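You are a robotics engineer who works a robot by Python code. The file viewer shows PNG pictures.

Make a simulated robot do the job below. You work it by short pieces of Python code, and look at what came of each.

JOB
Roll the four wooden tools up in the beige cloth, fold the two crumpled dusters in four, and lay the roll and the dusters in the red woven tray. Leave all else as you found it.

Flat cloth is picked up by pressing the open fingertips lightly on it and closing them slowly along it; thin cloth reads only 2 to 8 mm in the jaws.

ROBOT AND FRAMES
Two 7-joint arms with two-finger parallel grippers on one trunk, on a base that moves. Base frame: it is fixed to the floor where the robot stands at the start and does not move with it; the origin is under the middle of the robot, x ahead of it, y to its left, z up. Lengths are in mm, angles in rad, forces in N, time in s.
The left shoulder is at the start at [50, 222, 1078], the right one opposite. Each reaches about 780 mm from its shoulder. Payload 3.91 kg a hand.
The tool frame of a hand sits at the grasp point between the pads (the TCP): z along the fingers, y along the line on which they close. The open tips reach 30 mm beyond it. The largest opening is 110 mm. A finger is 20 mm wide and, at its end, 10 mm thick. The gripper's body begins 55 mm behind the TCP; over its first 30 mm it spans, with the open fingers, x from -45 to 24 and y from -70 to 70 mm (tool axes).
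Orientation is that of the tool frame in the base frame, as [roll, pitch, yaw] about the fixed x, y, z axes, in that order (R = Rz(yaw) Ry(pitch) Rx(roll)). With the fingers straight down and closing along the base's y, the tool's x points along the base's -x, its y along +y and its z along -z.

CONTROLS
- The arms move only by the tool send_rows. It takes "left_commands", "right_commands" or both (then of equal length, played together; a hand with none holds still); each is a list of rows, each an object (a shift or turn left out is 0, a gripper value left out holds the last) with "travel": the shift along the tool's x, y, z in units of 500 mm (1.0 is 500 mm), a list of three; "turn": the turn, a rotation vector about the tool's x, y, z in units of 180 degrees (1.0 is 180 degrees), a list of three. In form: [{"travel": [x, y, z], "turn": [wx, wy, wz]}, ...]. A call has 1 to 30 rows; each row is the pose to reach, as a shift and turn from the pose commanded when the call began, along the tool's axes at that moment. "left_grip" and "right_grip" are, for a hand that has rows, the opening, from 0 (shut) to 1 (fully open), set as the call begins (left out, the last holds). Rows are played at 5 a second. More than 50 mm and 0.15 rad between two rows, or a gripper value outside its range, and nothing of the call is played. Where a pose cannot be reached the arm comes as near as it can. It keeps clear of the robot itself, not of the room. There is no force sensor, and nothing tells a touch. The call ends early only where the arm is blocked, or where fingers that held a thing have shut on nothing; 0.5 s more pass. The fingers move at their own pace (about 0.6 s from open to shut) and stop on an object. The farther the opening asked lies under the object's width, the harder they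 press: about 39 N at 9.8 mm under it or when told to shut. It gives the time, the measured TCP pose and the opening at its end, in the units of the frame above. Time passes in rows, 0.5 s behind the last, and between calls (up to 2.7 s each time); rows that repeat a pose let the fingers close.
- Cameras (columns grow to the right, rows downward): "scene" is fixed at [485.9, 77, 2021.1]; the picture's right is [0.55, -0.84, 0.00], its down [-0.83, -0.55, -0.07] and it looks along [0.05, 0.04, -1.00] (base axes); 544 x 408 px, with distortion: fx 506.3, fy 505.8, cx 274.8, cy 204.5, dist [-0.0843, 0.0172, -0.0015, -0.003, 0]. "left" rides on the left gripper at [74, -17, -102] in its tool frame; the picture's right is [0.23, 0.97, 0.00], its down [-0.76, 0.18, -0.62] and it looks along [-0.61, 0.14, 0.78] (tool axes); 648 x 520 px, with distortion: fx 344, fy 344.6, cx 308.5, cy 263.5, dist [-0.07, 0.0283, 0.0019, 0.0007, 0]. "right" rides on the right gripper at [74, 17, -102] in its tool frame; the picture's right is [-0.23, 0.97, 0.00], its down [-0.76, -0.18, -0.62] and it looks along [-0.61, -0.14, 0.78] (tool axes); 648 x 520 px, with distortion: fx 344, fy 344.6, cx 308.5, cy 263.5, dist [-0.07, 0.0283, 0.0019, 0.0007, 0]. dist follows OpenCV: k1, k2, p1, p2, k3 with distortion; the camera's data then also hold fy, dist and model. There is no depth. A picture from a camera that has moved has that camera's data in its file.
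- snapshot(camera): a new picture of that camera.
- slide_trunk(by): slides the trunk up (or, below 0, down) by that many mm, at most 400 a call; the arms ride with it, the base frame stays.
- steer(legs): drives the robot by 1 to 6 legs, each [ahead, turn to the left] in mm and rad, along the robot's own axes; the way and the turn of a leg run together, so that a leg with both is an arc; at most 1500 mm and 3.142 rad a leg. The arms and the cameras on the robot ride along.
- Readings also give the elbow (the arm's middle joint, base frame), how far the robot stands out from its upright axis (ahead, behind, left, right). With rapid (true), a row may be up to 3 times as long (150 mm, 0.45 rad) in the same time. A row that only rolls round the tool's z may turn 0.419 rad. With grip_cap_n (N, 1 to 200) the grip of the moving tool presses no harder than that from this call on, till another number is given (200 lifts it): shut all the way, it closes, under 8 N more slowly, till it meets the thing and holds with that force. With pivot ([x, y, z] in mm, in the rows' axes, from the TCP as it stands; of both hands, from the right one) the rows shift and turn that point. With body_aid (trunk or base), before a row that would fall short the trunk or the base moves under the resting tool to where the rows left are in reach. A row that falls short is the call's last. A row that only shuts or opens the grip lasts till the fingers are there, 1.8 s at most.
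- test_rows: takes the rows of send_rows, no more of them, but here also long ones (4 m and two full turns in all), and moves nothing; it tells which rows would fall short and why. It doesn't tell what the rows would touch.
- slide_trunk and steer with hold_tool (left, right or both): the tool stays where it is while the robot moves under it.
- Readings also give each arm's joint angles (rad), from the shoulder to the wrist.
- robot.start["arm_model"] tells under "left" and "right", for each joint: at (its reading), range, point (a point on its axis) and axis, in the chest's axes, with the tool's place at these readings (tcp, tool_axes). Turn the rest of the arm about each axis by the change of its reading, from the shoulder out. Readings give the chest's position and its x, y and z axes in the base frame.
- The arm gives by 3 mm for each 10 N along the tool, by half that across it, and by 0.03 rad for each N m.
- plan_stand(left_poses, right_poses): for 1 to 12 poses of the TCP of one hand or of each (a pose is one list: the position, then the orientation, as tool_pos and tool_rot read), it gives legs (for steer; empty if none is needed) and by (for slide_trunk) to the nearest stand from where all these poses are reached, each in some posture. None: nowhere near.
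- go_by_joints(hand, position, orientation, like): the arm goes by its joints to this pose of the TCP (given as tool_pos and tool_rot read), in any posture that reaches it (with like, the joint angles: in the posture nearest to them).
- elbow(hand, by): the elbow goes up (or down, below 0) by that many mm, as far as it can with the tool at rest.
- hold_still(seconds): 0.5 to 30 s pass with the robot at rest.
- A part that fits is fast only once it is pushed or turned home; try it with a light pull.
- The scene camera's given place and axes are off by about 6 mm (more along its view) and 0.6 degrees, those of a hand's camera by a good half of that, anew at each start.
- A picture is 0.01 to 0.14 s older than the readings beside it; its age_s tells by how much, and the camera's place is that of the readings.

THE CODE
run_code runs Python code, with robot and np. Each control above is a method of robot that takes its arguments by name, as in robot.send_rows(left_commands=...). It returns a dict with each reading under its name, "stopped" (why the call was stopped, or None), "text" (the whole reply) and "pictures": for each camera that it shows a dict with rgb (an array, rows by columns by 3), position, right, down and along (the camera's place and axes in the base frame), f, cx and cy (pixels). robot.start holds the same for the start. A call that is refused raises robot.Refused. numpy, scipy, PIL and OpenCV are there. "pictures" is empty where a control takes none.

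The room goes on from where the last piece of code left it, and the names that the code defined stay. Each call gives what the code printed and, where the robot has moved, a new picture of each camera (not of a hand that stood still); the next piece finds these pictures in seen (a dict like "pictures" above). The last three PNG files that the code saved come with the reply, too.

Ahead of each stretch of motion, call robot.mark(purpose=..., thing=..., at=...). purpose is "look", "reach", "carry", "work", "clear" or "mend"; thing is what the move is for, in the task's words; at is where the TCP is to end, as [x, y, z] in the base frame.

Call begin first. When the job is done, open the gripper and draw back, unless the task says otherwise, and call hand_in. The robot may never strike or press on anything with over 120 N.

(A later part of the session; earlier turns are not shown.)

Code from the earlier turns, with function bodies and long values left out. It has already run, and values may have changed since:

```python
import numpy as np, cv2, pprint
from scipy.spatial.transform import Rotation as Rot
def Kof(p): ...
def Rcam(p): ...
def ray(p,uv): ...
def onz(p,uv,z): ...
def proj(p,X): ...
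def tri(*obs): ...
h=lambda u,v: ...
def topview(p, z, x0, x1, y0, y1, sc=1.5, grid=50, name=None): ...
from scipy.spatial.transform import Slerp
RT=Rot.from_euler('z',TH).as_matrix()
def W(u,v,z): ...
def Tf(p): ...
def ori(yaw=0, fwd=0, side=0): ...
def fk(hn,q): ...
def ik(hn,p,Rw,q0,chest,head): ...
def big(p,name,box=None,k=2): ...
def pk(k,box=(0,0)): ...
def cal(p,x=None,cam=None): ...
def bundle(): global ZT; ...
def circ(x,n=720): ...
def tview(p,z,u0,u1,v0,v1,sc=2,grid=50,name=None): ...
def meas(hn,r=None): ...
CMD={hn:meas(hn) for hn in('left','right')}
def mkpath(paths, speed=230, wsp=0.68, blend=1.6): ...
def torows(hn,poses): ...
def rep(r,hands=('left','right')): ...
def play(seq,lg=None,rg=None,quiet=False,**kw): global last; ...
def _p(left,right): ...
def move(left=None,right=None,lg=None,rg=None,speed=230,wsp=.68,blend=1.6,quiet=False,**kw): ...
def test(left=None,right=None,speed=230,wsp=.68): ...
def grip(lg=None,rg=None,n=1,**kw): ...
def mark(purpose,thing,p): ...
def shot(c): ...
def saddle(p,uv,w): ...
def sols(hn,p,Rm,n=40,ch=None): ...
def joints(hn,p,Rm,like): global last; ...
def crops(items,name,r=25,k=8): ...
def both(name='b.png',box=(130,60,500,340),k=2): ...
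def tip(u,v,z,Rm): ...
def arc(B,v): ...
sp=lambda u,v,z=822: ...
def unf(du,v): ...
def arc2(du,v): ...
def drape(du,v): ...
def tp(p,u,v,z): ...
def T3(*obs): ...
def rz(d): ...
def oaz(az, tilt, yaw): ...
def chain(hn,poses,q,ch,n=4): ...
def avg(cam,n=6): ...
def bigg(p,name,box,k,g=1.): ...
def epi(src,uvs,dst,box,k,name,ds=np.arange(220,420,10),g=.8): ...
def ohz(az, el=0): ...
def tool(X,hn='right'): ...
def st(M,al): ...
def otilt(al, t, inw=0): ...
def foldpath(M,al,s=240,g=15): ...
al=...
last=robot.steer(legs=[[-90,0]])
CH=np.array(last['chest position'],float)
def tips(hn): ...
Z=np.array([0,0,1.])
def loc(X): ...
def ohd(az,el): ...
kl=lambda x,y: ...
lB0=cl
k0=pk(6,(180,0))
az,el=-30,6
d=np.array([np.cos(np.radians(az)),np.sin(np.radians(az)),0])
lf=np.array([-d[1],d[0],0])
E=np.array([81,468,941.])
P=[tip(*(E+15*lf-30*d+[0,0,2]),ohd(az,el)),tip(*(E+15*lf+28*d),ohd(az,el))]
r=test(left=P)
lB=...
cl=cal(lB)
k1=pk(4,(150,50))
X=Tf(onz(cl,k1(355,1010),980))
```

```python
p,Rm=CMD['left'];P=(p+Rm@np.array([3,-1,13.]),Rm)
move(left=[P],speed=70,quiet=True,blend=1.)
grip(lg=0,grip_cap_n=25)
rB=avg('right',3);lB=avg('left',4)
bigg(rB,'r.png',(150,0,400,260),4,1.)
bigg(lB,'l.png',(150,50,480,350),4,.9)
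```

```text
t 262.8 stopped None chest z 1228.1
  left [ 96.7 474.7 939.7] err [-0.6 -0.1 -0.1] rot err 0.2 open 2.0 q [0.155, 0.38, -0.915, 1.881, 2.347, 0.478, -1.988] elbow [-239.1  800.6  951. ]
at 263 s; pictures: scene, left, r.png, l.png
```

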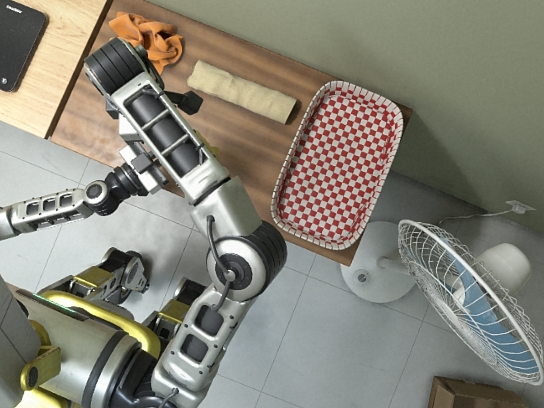

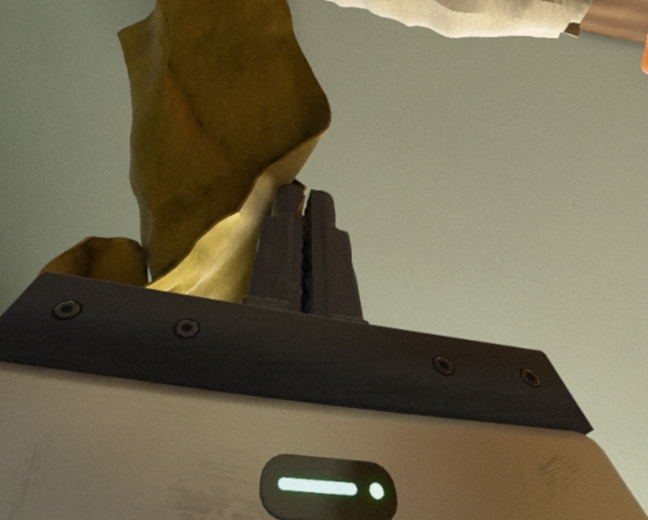

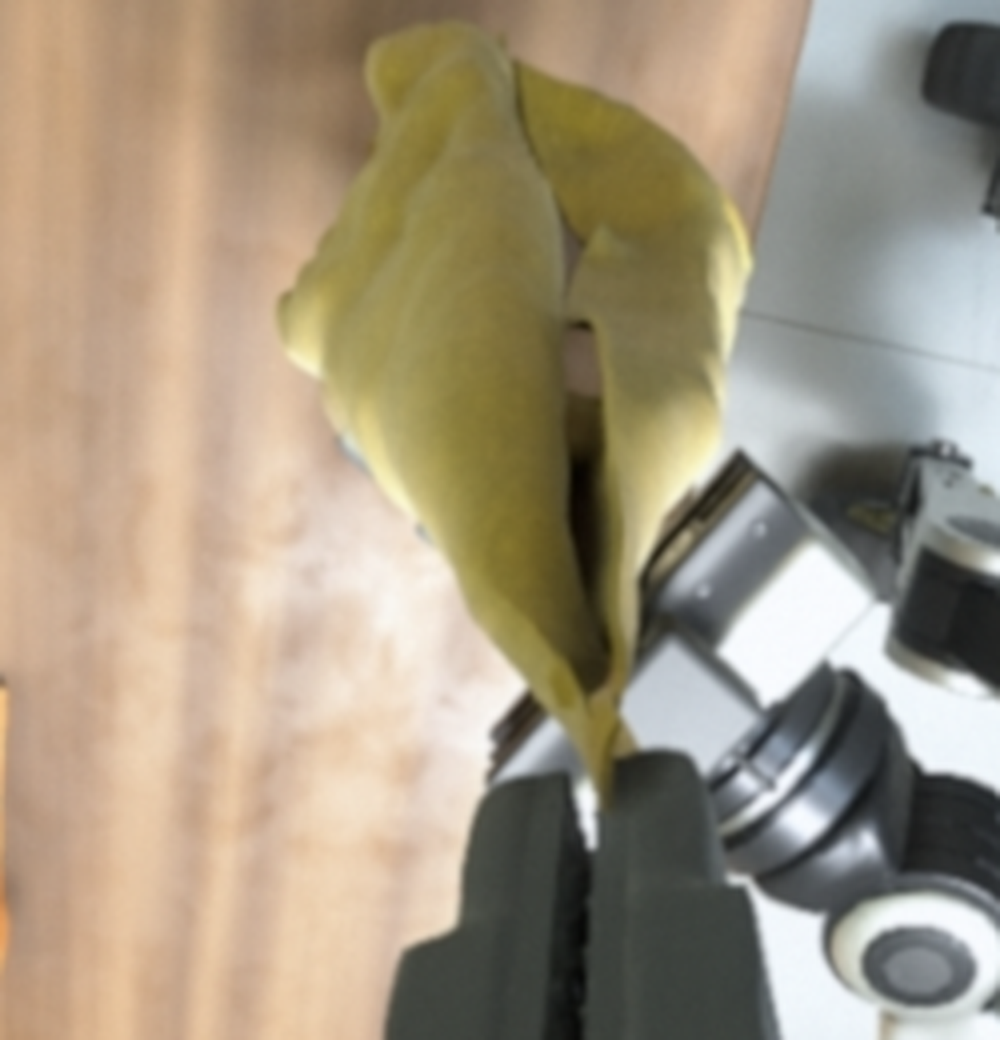

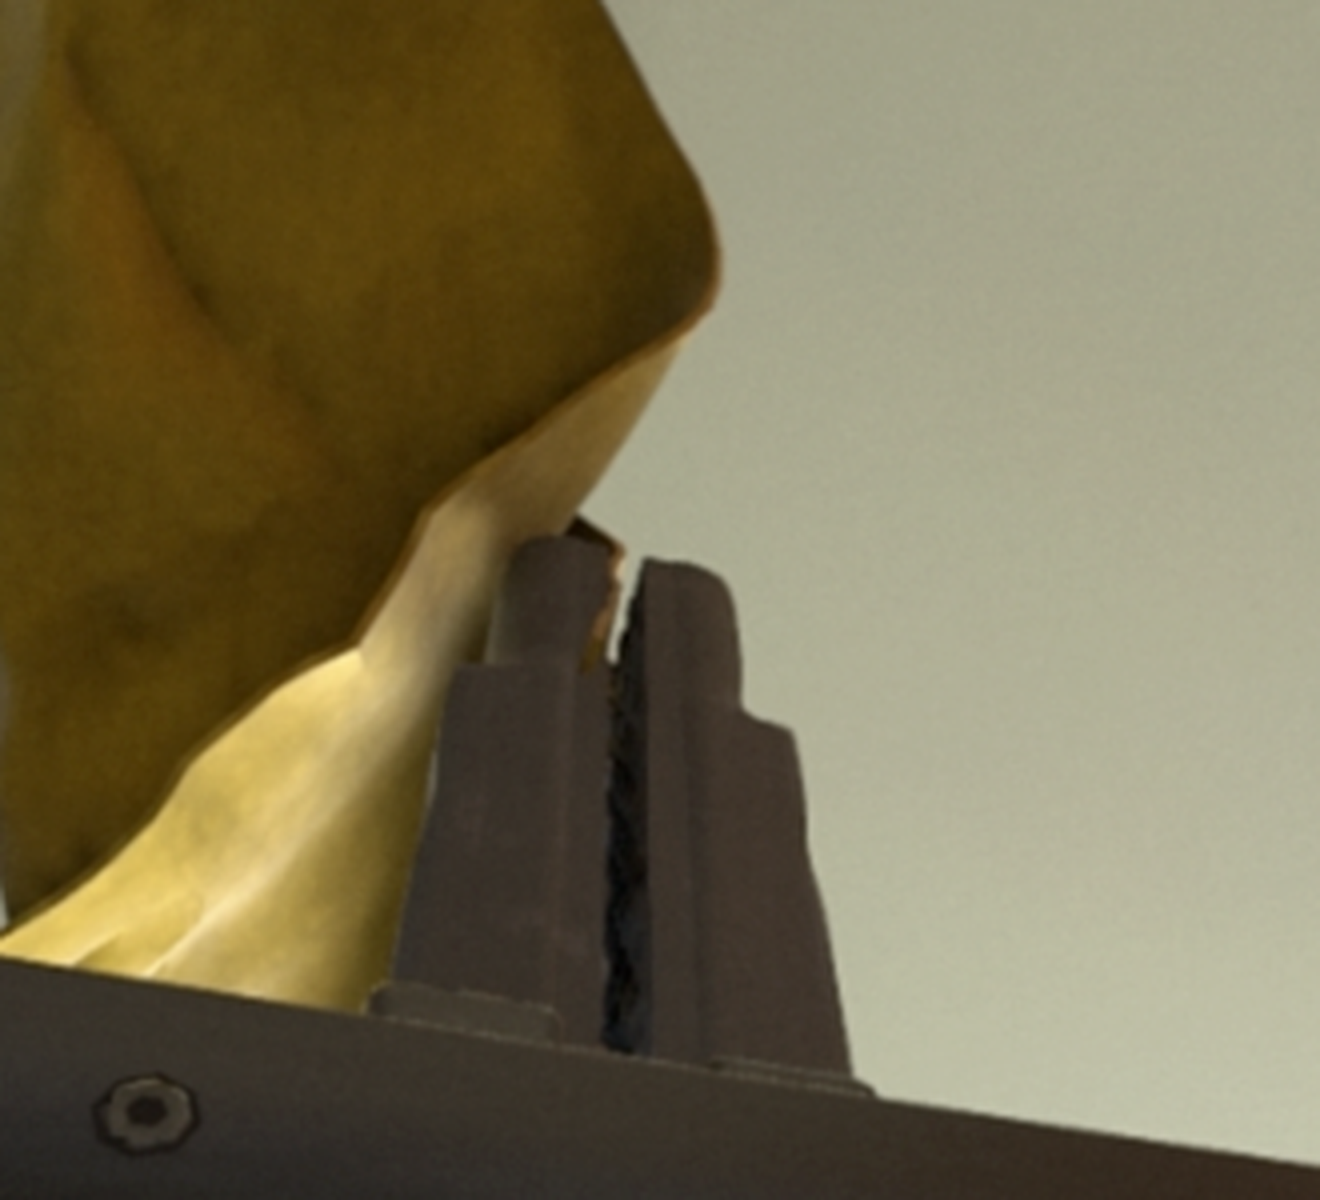

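```python
M,a,n=st((-28,348),35)
L0,R0=tips('left'),tips('right');print(L0,R0,np.linalg.norm(L0-R0))
Rend=M+15*a+95*n+1115*Z
slL=Slerp([0,1],Rot.from_matrix([CMD['left'][1],ori(-145)]));slR=Slerp([0,1],Rot.from_matrix([CMD['right'][1],ohz(35,86)]))
Lp=[];Rp=[]
for f,az_,el_,zz in((.22,62,-70,1200),(.48,52,-47,1190),(.75,42,-22,1155),(1,35,0,1115)):
    Rt=R0+(Rend-R0)*f;Rt[2]=zz;az_,el_=np.radians([az_,el_])
    Lt=Rt+244*np.array([np.cos(az_)*np.cos(el_),np.sin(az_)*np.cos(el_),np.sin(el_)])
    Lp.append(tip(*Lt,slL(f).as_matrix()));Rp.append(tip(*Rt,slR(f).as_matrix()));print(Lt,Rt,(RT.T@Lp[-1][1])[:,2],Tf(Lp[-1][0]-190*Lp[-1][1][:,2]))
qL=np.array(last['left_joint angles']);print(chain('left',Lp,qL,CH,8))
r=test(left=Lp,right=Rp)
```

```text
[123.2 459.8 936.7] [  90.  450. 1190.] 255.69368208842621
[ 93.9 520.3 970.7] [  54.8  446.6 1200. ] [ 0.6 -0.7 -0.3] [ -48.5  670.2 1045.8]
[ 115.6  573.7 1011.5] [  13.1  442.5 1190. ] [ 0.4 -0.7 -0.7] [  38.4  720.5 1156.1]
[ 138.   589.7 1063.6] [ -30.2  438.3 1155. ] [ 0.1 -0.4 -0.9] [ 116.2  676.8 1264.4]
[ 129.7  574.4 1115. ] [ -70.2  434.4 1115. ] [ 0. -0. -1.] [ 129.7  574.4 1335. ]
(np.float64(0.0), [2.3, 0.26, -2.3, 1.49, 2.36, -1.25, -1.71], array([ -69.5,  768.4, 1412.6]), array([ 129.7,  574.4, 1335. ]))
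19 rows: every row is in reach
at 264 s; pictures: scene
```

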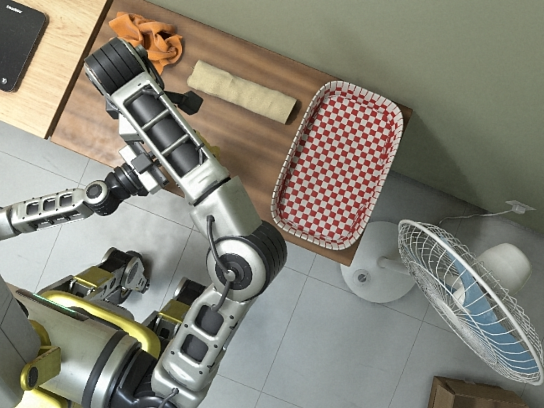

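```python
up=lambda P,dz:[(p+[0,0,z],Rm) for (p,Rm),z in zip(P,dz)]
Lp=up(Lp,[5,12,14,0]);Rp=up(Rp,[5,12,14,0])
mark('work','yellow duster',Lp[-1][0])
move(left=Lp,right=Rp,speed=170,wsp=.62)
for i in range(12): shot('left')
sB=avg('scene',3);rB=avg('right',3);lB=avg('left',3)
bigg(rB,'r.png',(150,0,450,260),4,.9)
bigg(sB,'s.png',(90,70,220,230),7,.9)
bigg(lB,'l.png',(150,0,450,260),4,.9)
```

```text
t 270.3 stopped None chest z 1228.2
  left [ 128.7  574.2 1144.8] err [-1.  -0.1 -0.2] rot err 0.3 open 1.9 q [2.175, 0.354, -2.094, 1.499, 2.162, -1.372, -1.6] elbow [ -54.5  791.5 1382. ]
  right [ -71.7  432.9 1144.8] err [ 0.2 -0.3 -0.1] rot err 0.3 open 1.9 q [1.95, 0.487, -1.491, 2.251, 1.925, -1.525, -1.976] elbow [ -42.6  138.5 1330. ]
at 271 s; pictures: scene, right, left, r.png, s.png, l.png
```

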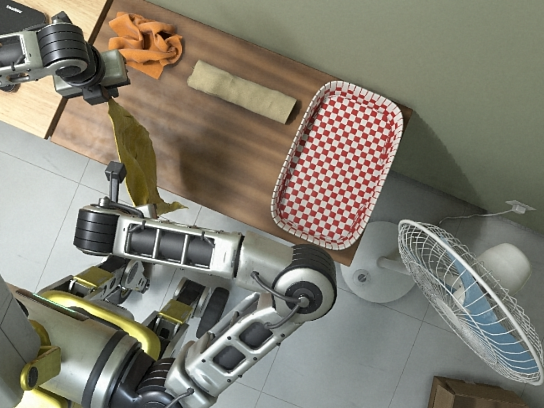

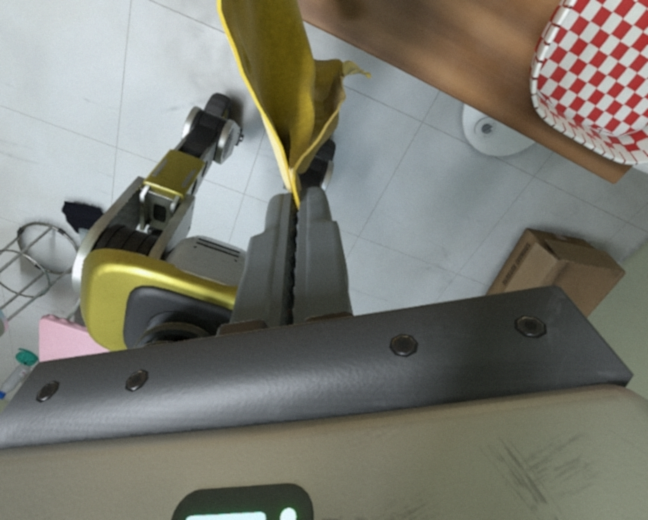

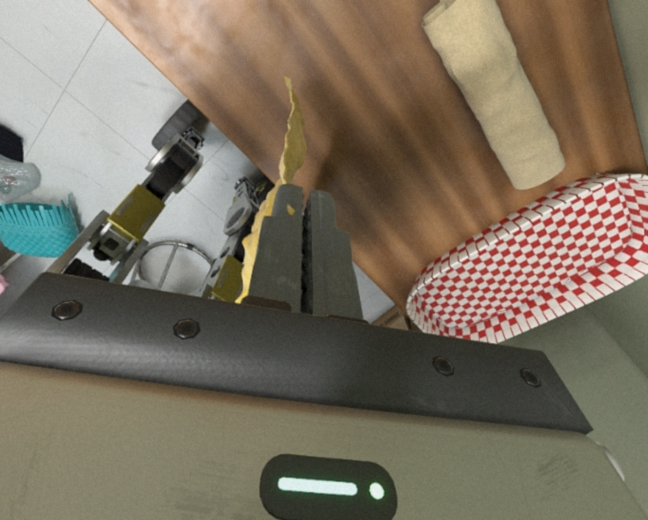

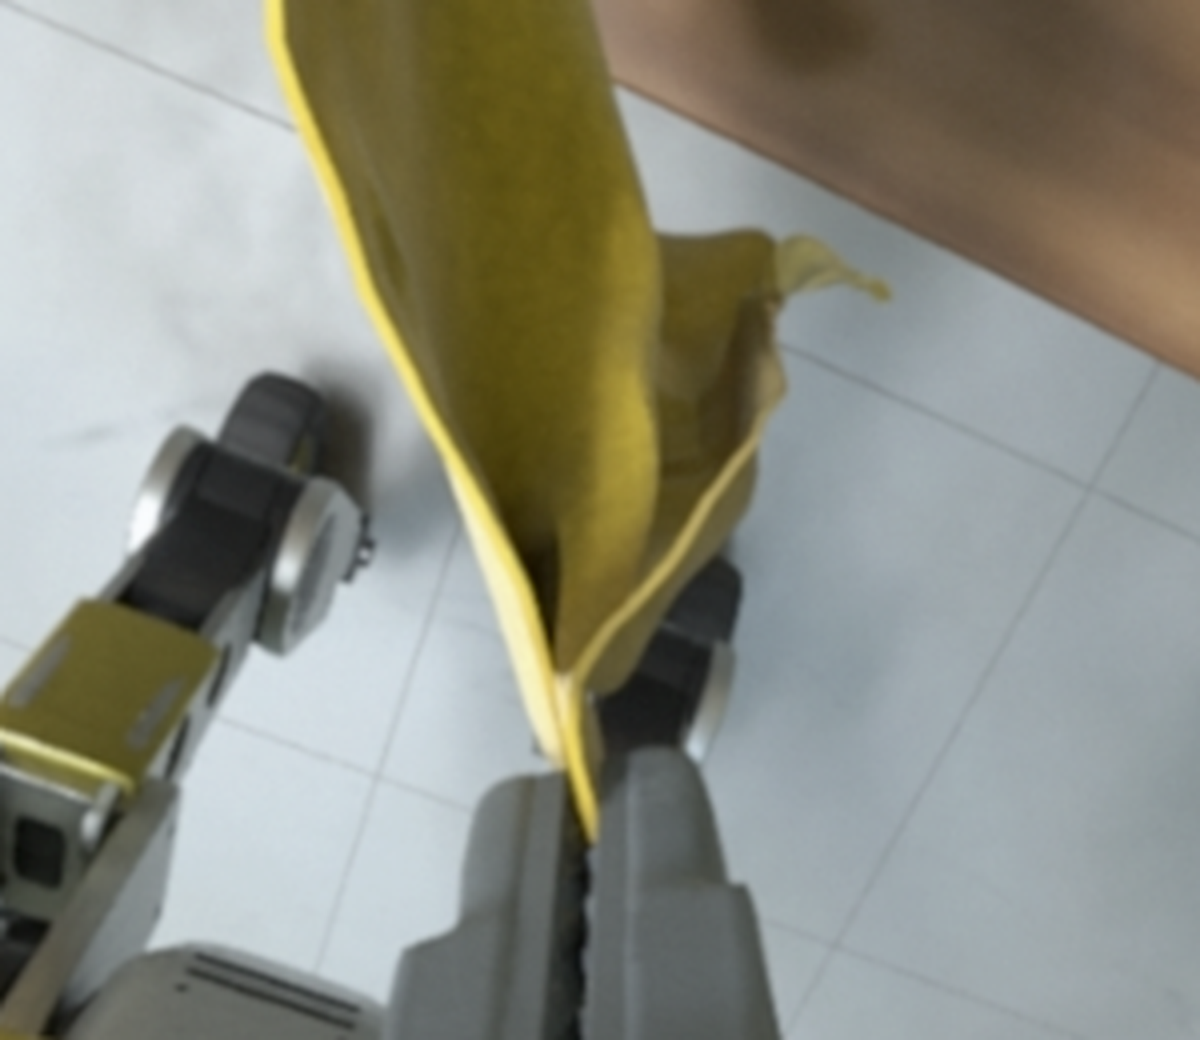

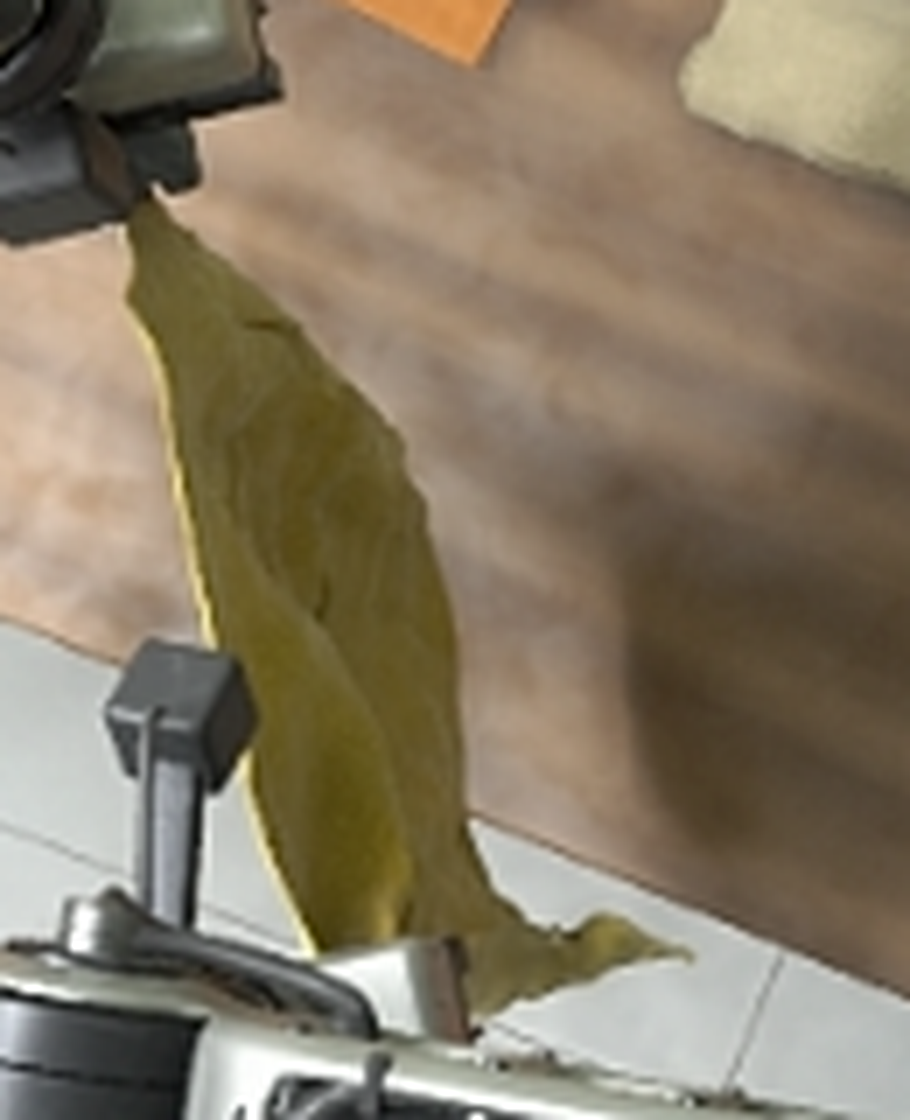

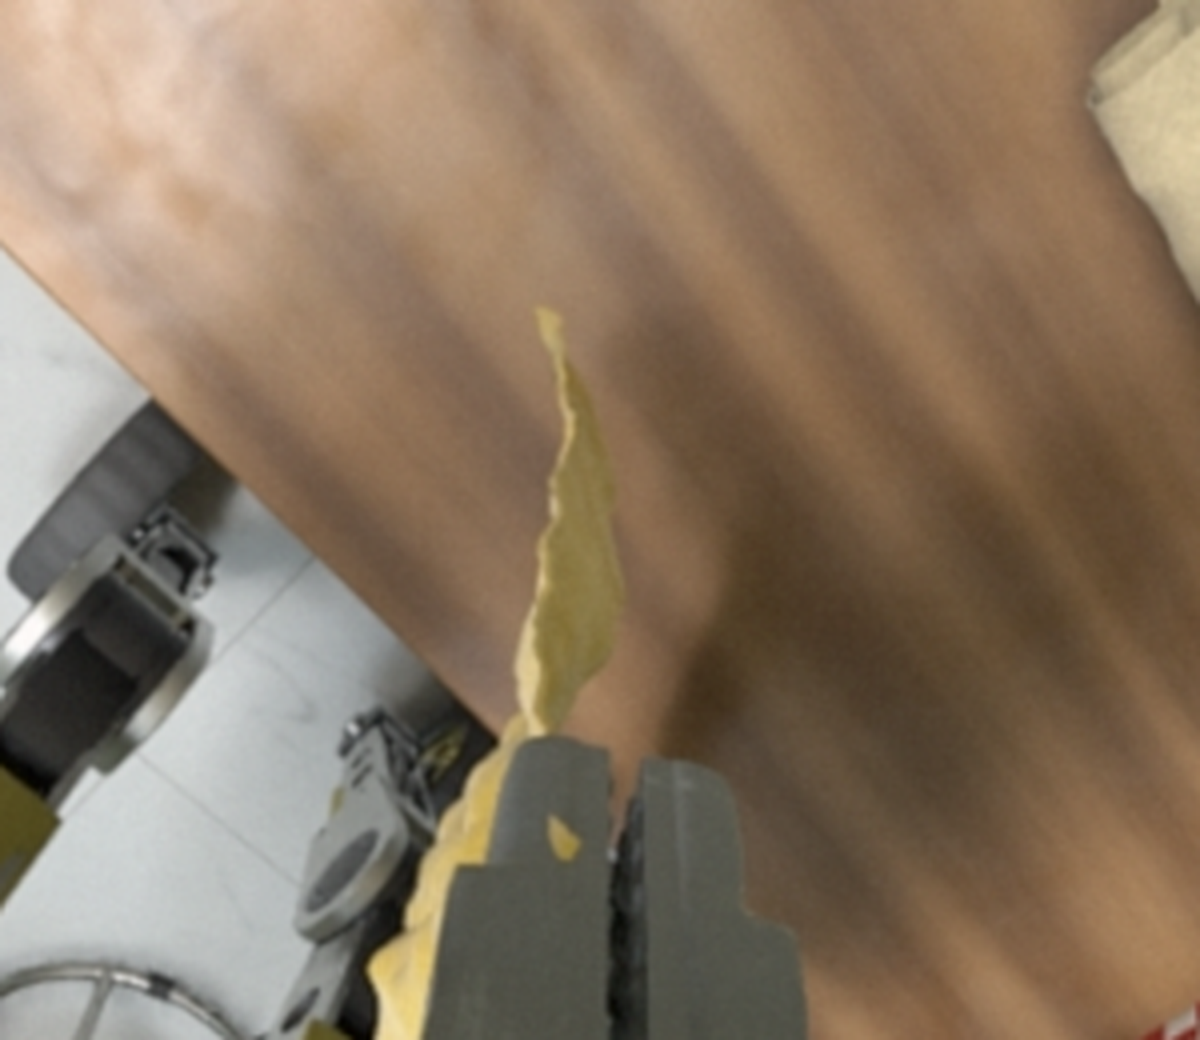

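```python
Rt=tips('right');Lt=tips('left')
Rp=[tip(*Rt,otilt(35,0,5)@rz(85)),tip(*(Rt-3*a),otilt(35,0,7)@rz(175))];Lp=[tip(*Lt,ori(-145)),tip(*(Lt+4*a),ori(-145))]
print((RT.T@Rp[0][1])[:,0],(RT.T@Rp[1][1])[:,0])
r=test(left=Lp,right=Rp)
if 'every row is in reach' in r['text']:
    mark('work','yellow duster',Rp[-1][0])
    move(left=Lp,right=Rp,wsp=.73)
    for i in range(10): shot('left')
    sB=avg('scene',3);rB=avg('right',3);lB=avg('left',3)
    bigg(rB,'r.png',(150,0,450,260),4,.9)
    bigg(sB,'s.png',(90,70,220,230),7,.9)
    bigg(lB,'l.png',(150,0,450,260),4,.9)
```

```text
[ 0.6 -0.8  0. ] [-0.8 -0.6 -0.1]
25 rows: every row is in reach
t 277.4 stopped None chest z 1227.0
  left [ 132.1  576.4 1145. ] err [-0.8 -0.3  0. ] rot err 0.2 open 1.9 q [2.169, 0.356, -2.091, 1.482, 2.162, -1.381, -1.613] elbow [ -53.3  792.3 1380. ]
  right [ -74.6  430.5 1144.7] err [ 1.  -0.1 -0.1] rot err 0.1 open 1.9 q [2.374, 0.473, -1.861, 2.297, 2.093, -1.159, 0.944] elbow [-101.1  141.6 1420. ]
at 277 s; pictures: scene, right, r.png, s.png, l.png
```

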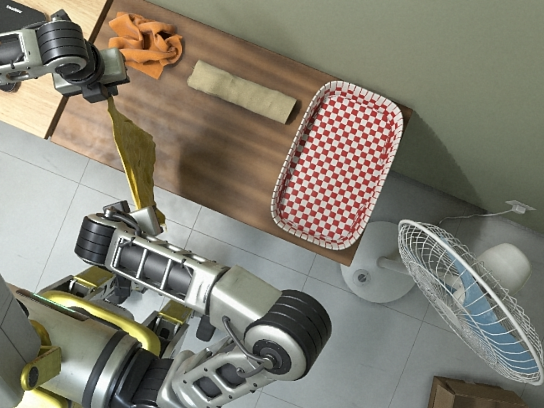

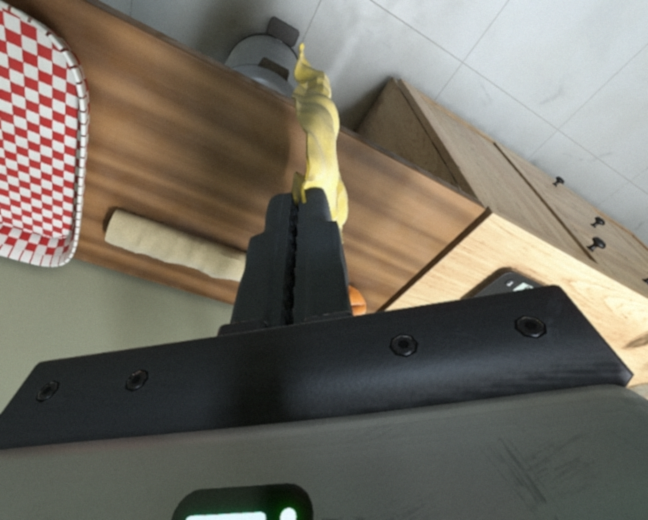

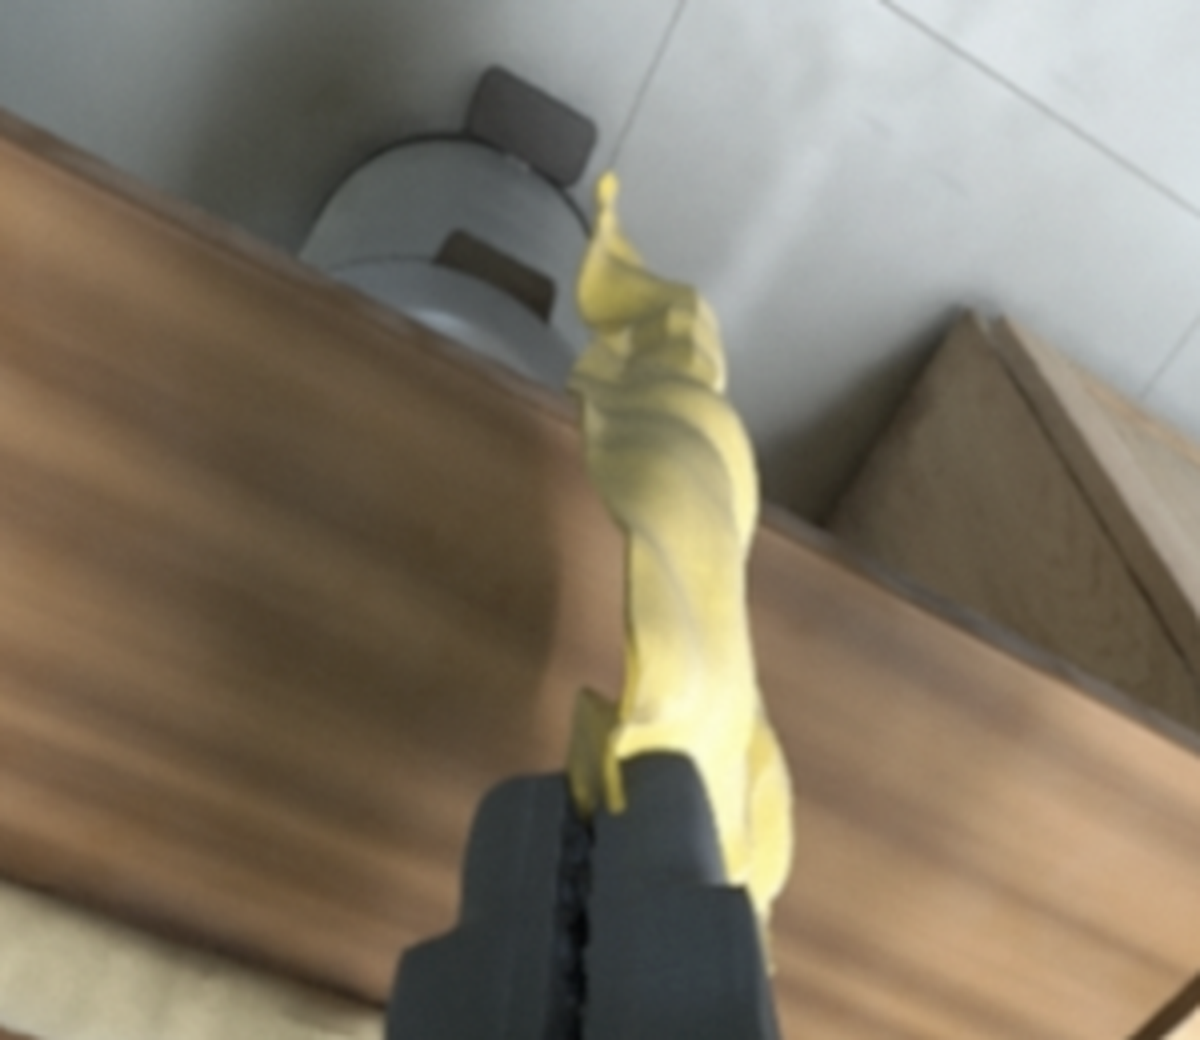

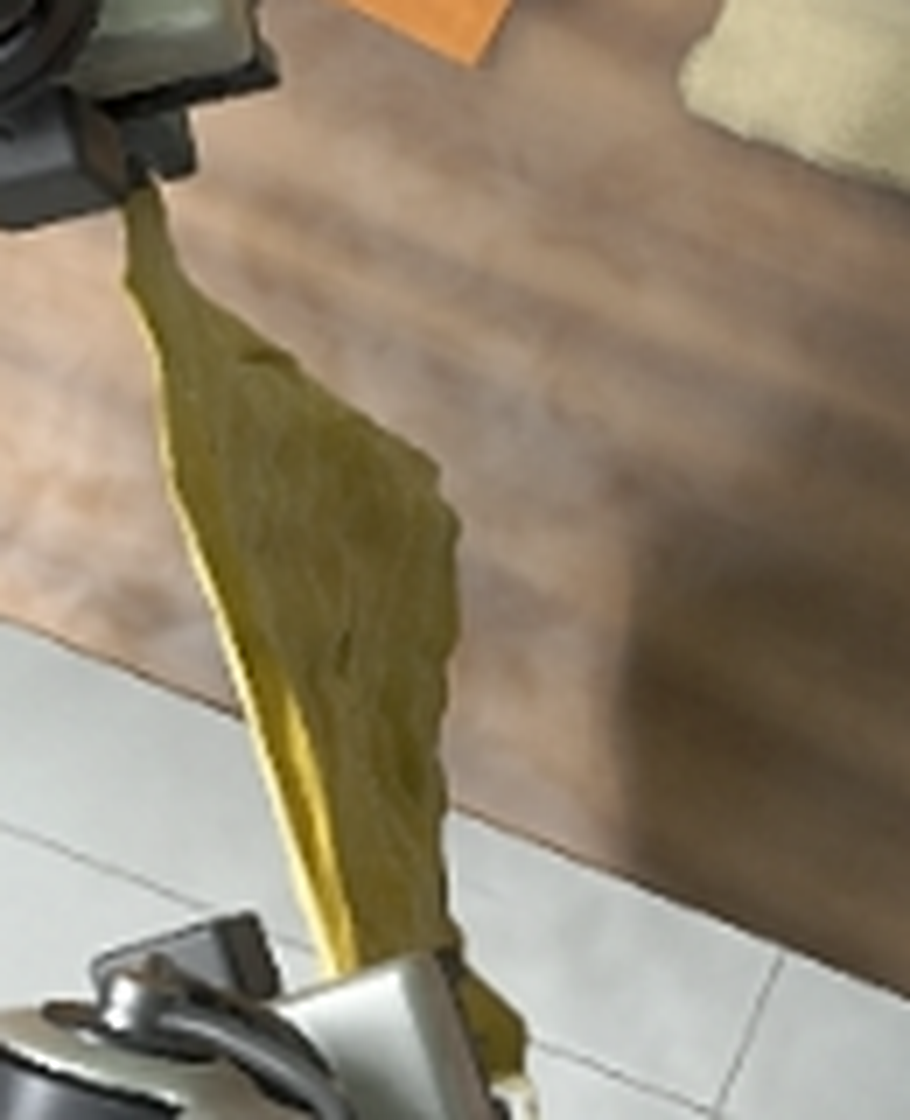

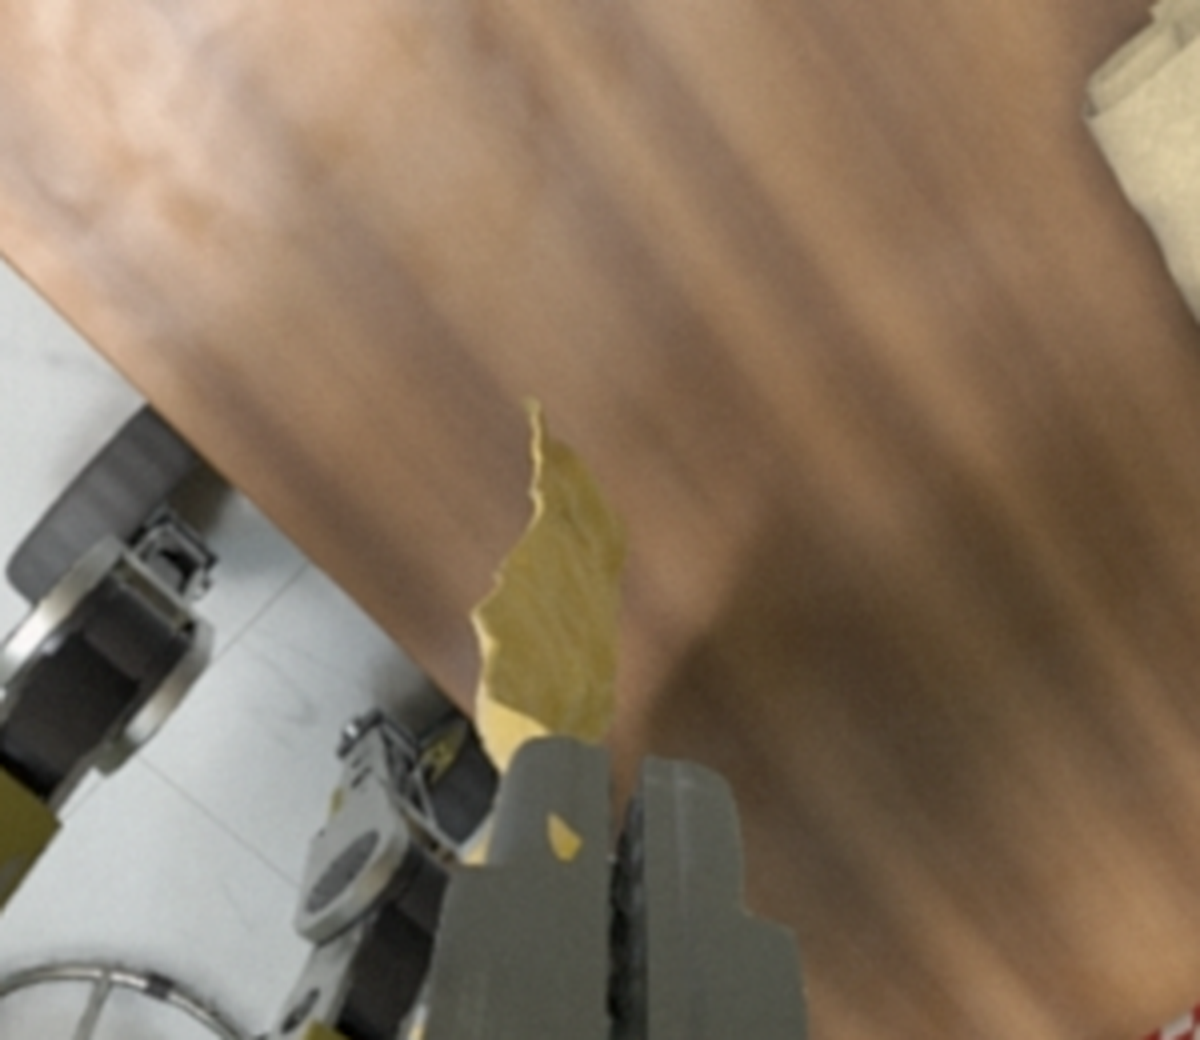

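```python
cs,cr,cl=cal(sB),cal(rB),cal(lB)
k4=pk(4,(150,0));ks=pk(7,(90,70))
print('left low',loc(T3((cl,k4(535,398)),(cs,ks(440,468)))))
print('right low',loc(T3((cr,k4(607,172)),(cs,ks(530,1110)))))
print(loc(tips('left')),loc(tips('right')))
epi(cr,[k4(607,172)],cs,(130,180,200,260),12,'s.png',ds=np.arange(320,460,10))
```

```text
[100.9 572.1 789.7] [8.6, 8.6]
left low [234.2 109.7 789.7]
[-83.2 429.2 877. ] [2.6, 2.6]
right low [  1.4  98.2 877. ]
[ 263.   95. 1115.] [  12.   95. 1115.]
at 277 s; pictures: s.png
```

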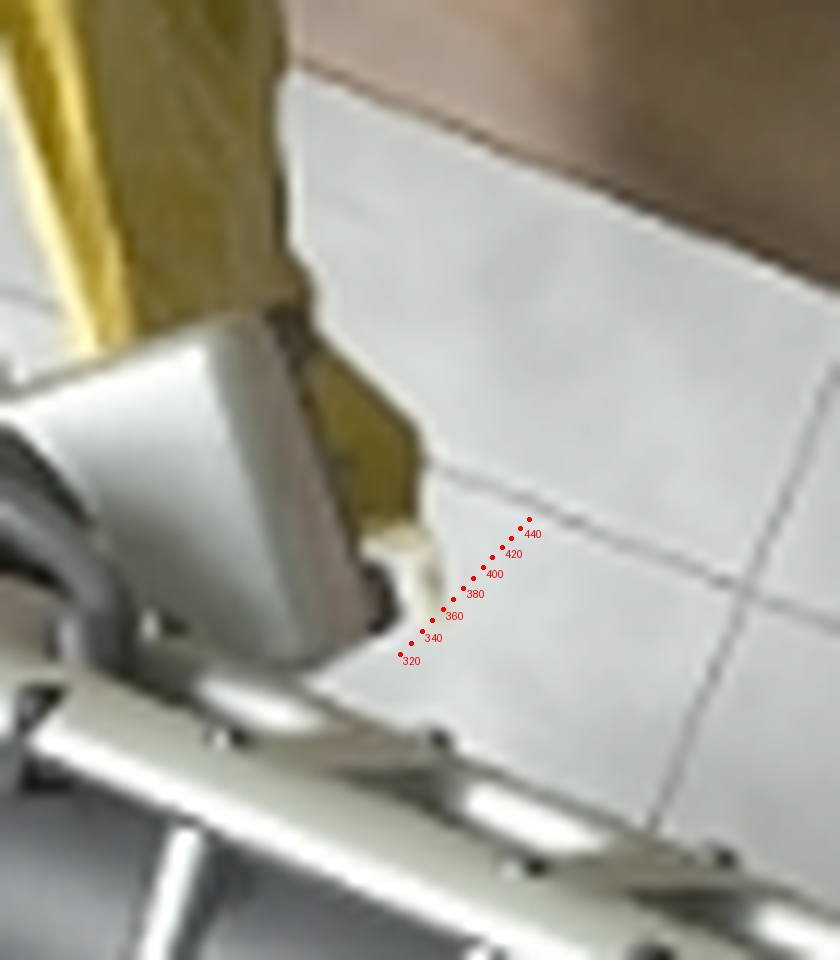

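```python
def LR(prof,aL=263,aR=12,inR=7,outL=0):
    Lp=[tip(*(M+aL*a+y*n+z*Z),otilt(al,tl,outL)) for y,z,tl,tr in prof]
    Rp=[tip(*(M+aR*a+y*n+z*Z),otilt(al,tr,inR)@rz(179)) for y,z,tl,tr in prof]
    return Lp,Rp
al=35
Lp,Rp=LR([(92,1062,0,0),(20,1005,3,0),(-78,935,14,3)])
r=test(left=Lp,right=Rp)
if 'every row is in reach' in r['text']:
    mark('work','yellow duster',Lp[-1][0])
    move(left=Lp,right=Rp,speed=130)
    sB=avg('scene',3);rB=avg('right',3);lB=avg('left',3)
    bigg(rB,'r.png',(0,0,648,330),2,.9)
    bigg(sB,'s.png',(90,70,260,240),6,.9)
    bigg(lB,'l.png',(0,0,648,330),2,.9)
```

```text
8 rows: every row is in reach
t 280.2 stopped None chest z 1227.2
  left [227.5 440.7 962.9] err [-0.5 -0.2 -1.2] rot err 0.1 open 1.9 q [1.637, -0.073, -2.107, 0.84, 2.042, -0.986, -1.731] elbow [   0.8  665.8 1237. ]
  right [ 23.4 289.8 964.8] err [ 0.7 -0.4  0.1] rot err 0.1 open 1.9 q [1.826, 0.897, -2.15, 2.19, 1.351, -1.11, 0.686] elbow [ -99.7   37.5 1267. ]
at 280 s; pictures: scene, right, left, r.png, s.png, l.png
```

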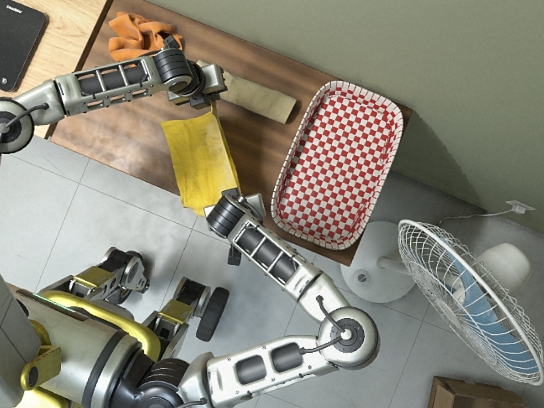

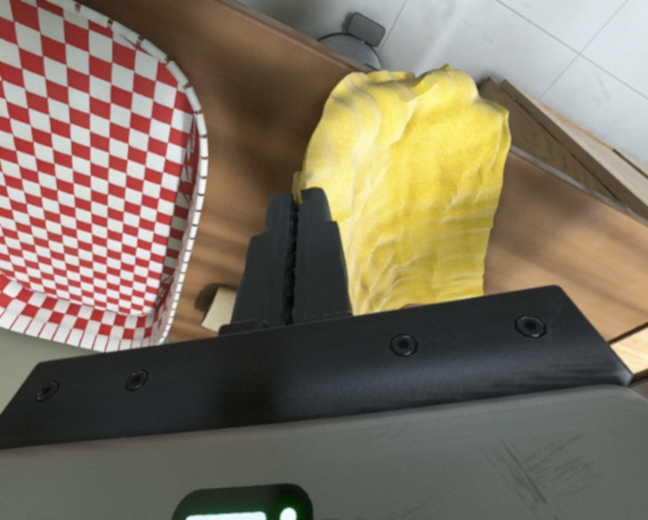

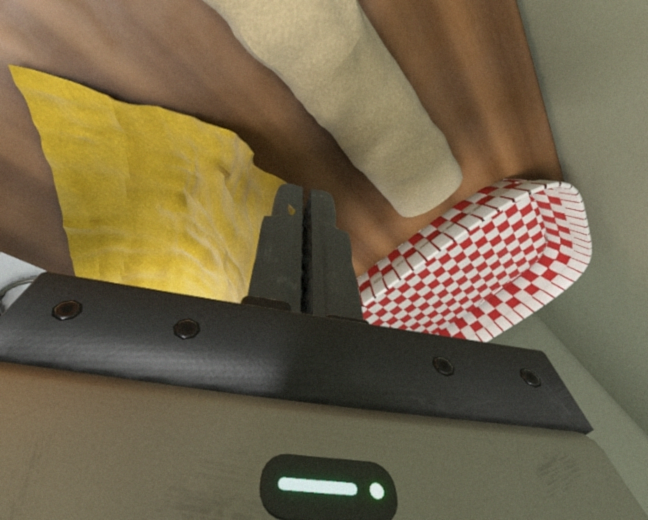

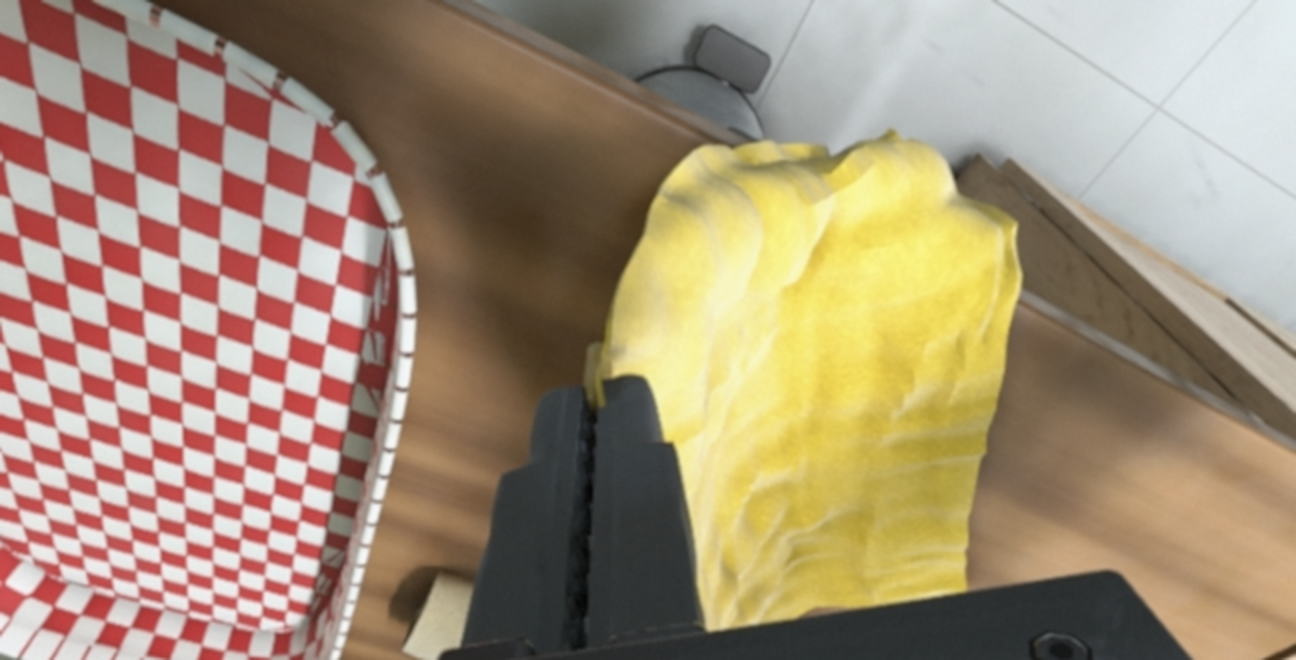

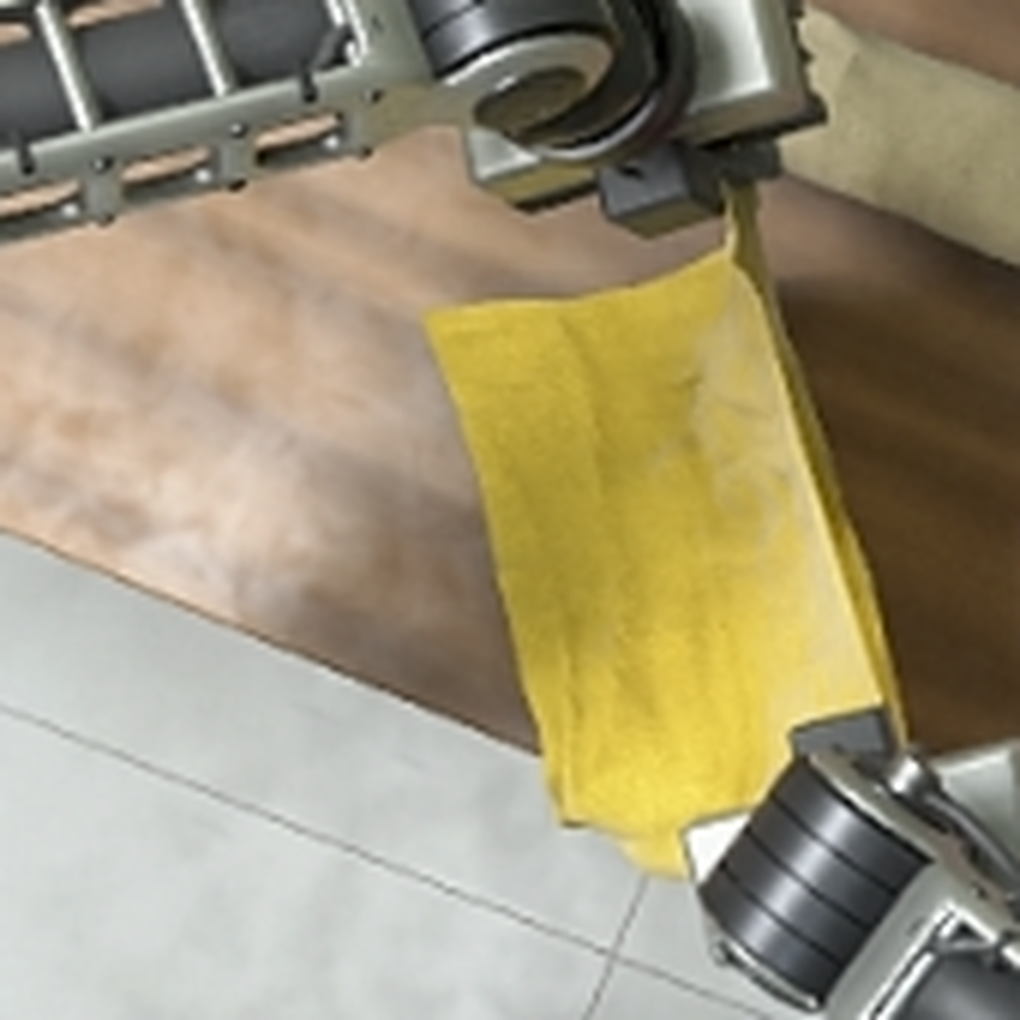

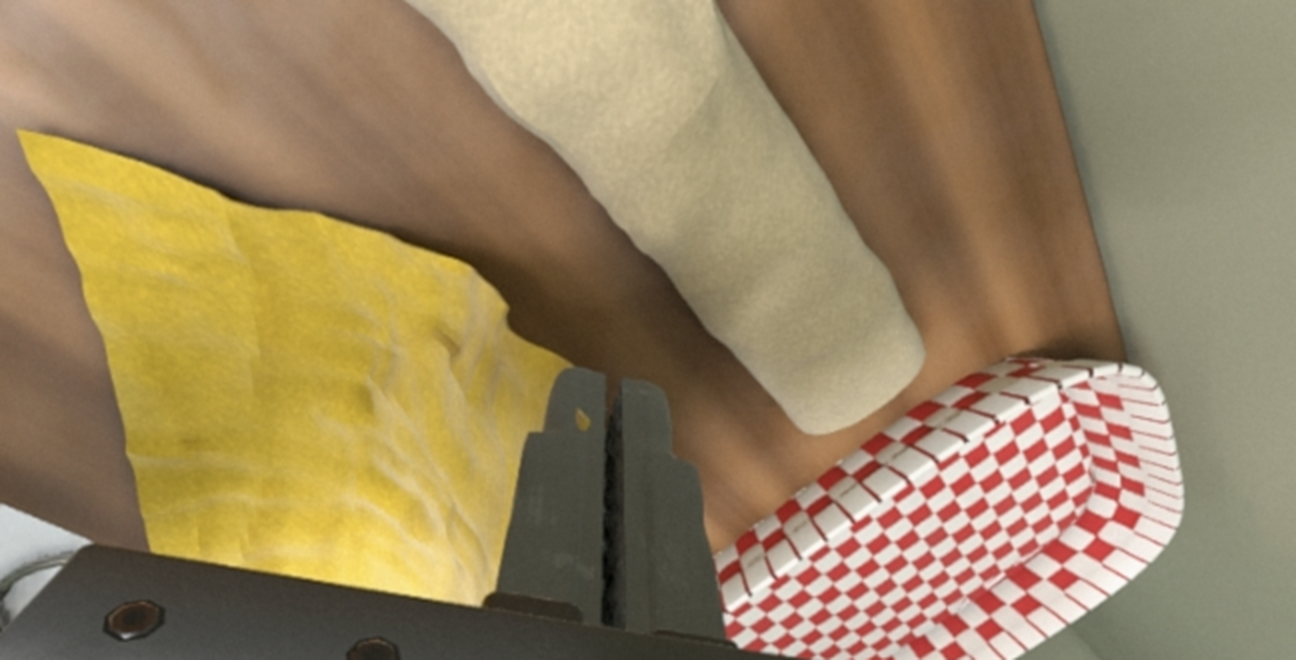

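```python
cs,cr,cl=cal(sB),cal(rB),cal(lB);k2=pk(2);ks=pk(6,(90,70))
print('far corner',loc(T3((cl,k2(17,130)),(cs,ks(425,315)))))
for nm,c,k,pts in(('scene',cs,ks,[(425,315),(470,450),(500,580),(540,750),(575,298)]),('left',cl,k2,[(17,130),(80,280),(128,450),(145,545),(230,200)]),('right',cr,k2,[(966,585),(988,430),(1020,290),(735,145)])):
    print(nm,[loc(Tf(onz(c,k(*p),803)))[:2].tolist() for p in pts])
print('table edge',Tf(onz(cr,k2(1296,440),801)),Tf(onz(cr,k2(450,0),801)),Tf(onz(cs,ks(0,530),801)))
print(loc(T3((cr,k2(1017,225)),(cs,ks(562,825)))))
```

```text
[147.3 562.8 796.7] [2.0, 2.0]
far corner [266.8  75.4 796.7]
scene [[264.2, 72.5], [205.5, 66.0], [150.8, 65.2], [79.6, 63.9], [257.2, 11.2]]
left [[269.1, 74.8], [225.2, 68.2], [157.1, 65.7], [107.2, 67.9], [258.0, 19.7]]
right [[258.3, 73.5], [143.9, 66.5], [74.5, 67.5], [2.7, -36.5]]
table edge [ -4.6 621.1 801. ] [ -6.  220.7 801. ] [ -0.1 686.8 801. ]
[-24.1 426.2 802.4] [0.0, 0.0]
[ 48.1  61.8 802.4]
at 280 s; pictures: none, as the robot has not moved
```

```python
prof=[(-30,918,18,10),(15,884,27,20),(42,842,33,28),(51,814,36,32)]
Lp,Rp=LR(prof,aL=255,aR=5)
Rp=[(p+W(*(n*dn))-W(0,0,0),Rm) for (p,Rm),dn in zip(Rp,[0,2,4,6])]
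r=test(left=Lp,right=Rp)
if 'every row is in reach' in r['text']:
    mark('work','yellow duster',Lp[-1][0])
    move(left=Lp,right=Rp,speed=110)
    sB=avg('scene',3);rB=avg('right',3);lB=avg('left',3)
    bigg(rB,'r.png',(0,0,648,330),2,.9)
    bigg(sB,'s.png',(90,70,260,240),6,.9)
    bigg(lB,'l.png',(0,0,648,330),2,.9)
```

```text
7 rows: every row is in reach
t 283.4 stopped None chest z 1226.9
  left [140.3 550.1 838.1] err [-1.2 -0.4 -0.2] rot err 0.4 open 2.0 q [1.388, 0.529, -2.128, 1.562, 1.056, -0.33, -1.117] elbow [ -35.8  840.9 1168. ]
  right [-68.3 407.9 839. ] err [ 0.4 -0.5 -0.3] rot err 0.3 open 1.9 q [1.344, 0.017, -2.281, 2.011, 0.895, -1.63, 1.588] elbow [  -7.1  270.2 1147. ]
at 283 s; pictures: scene, right, left, r.png, s.png, l.png
```

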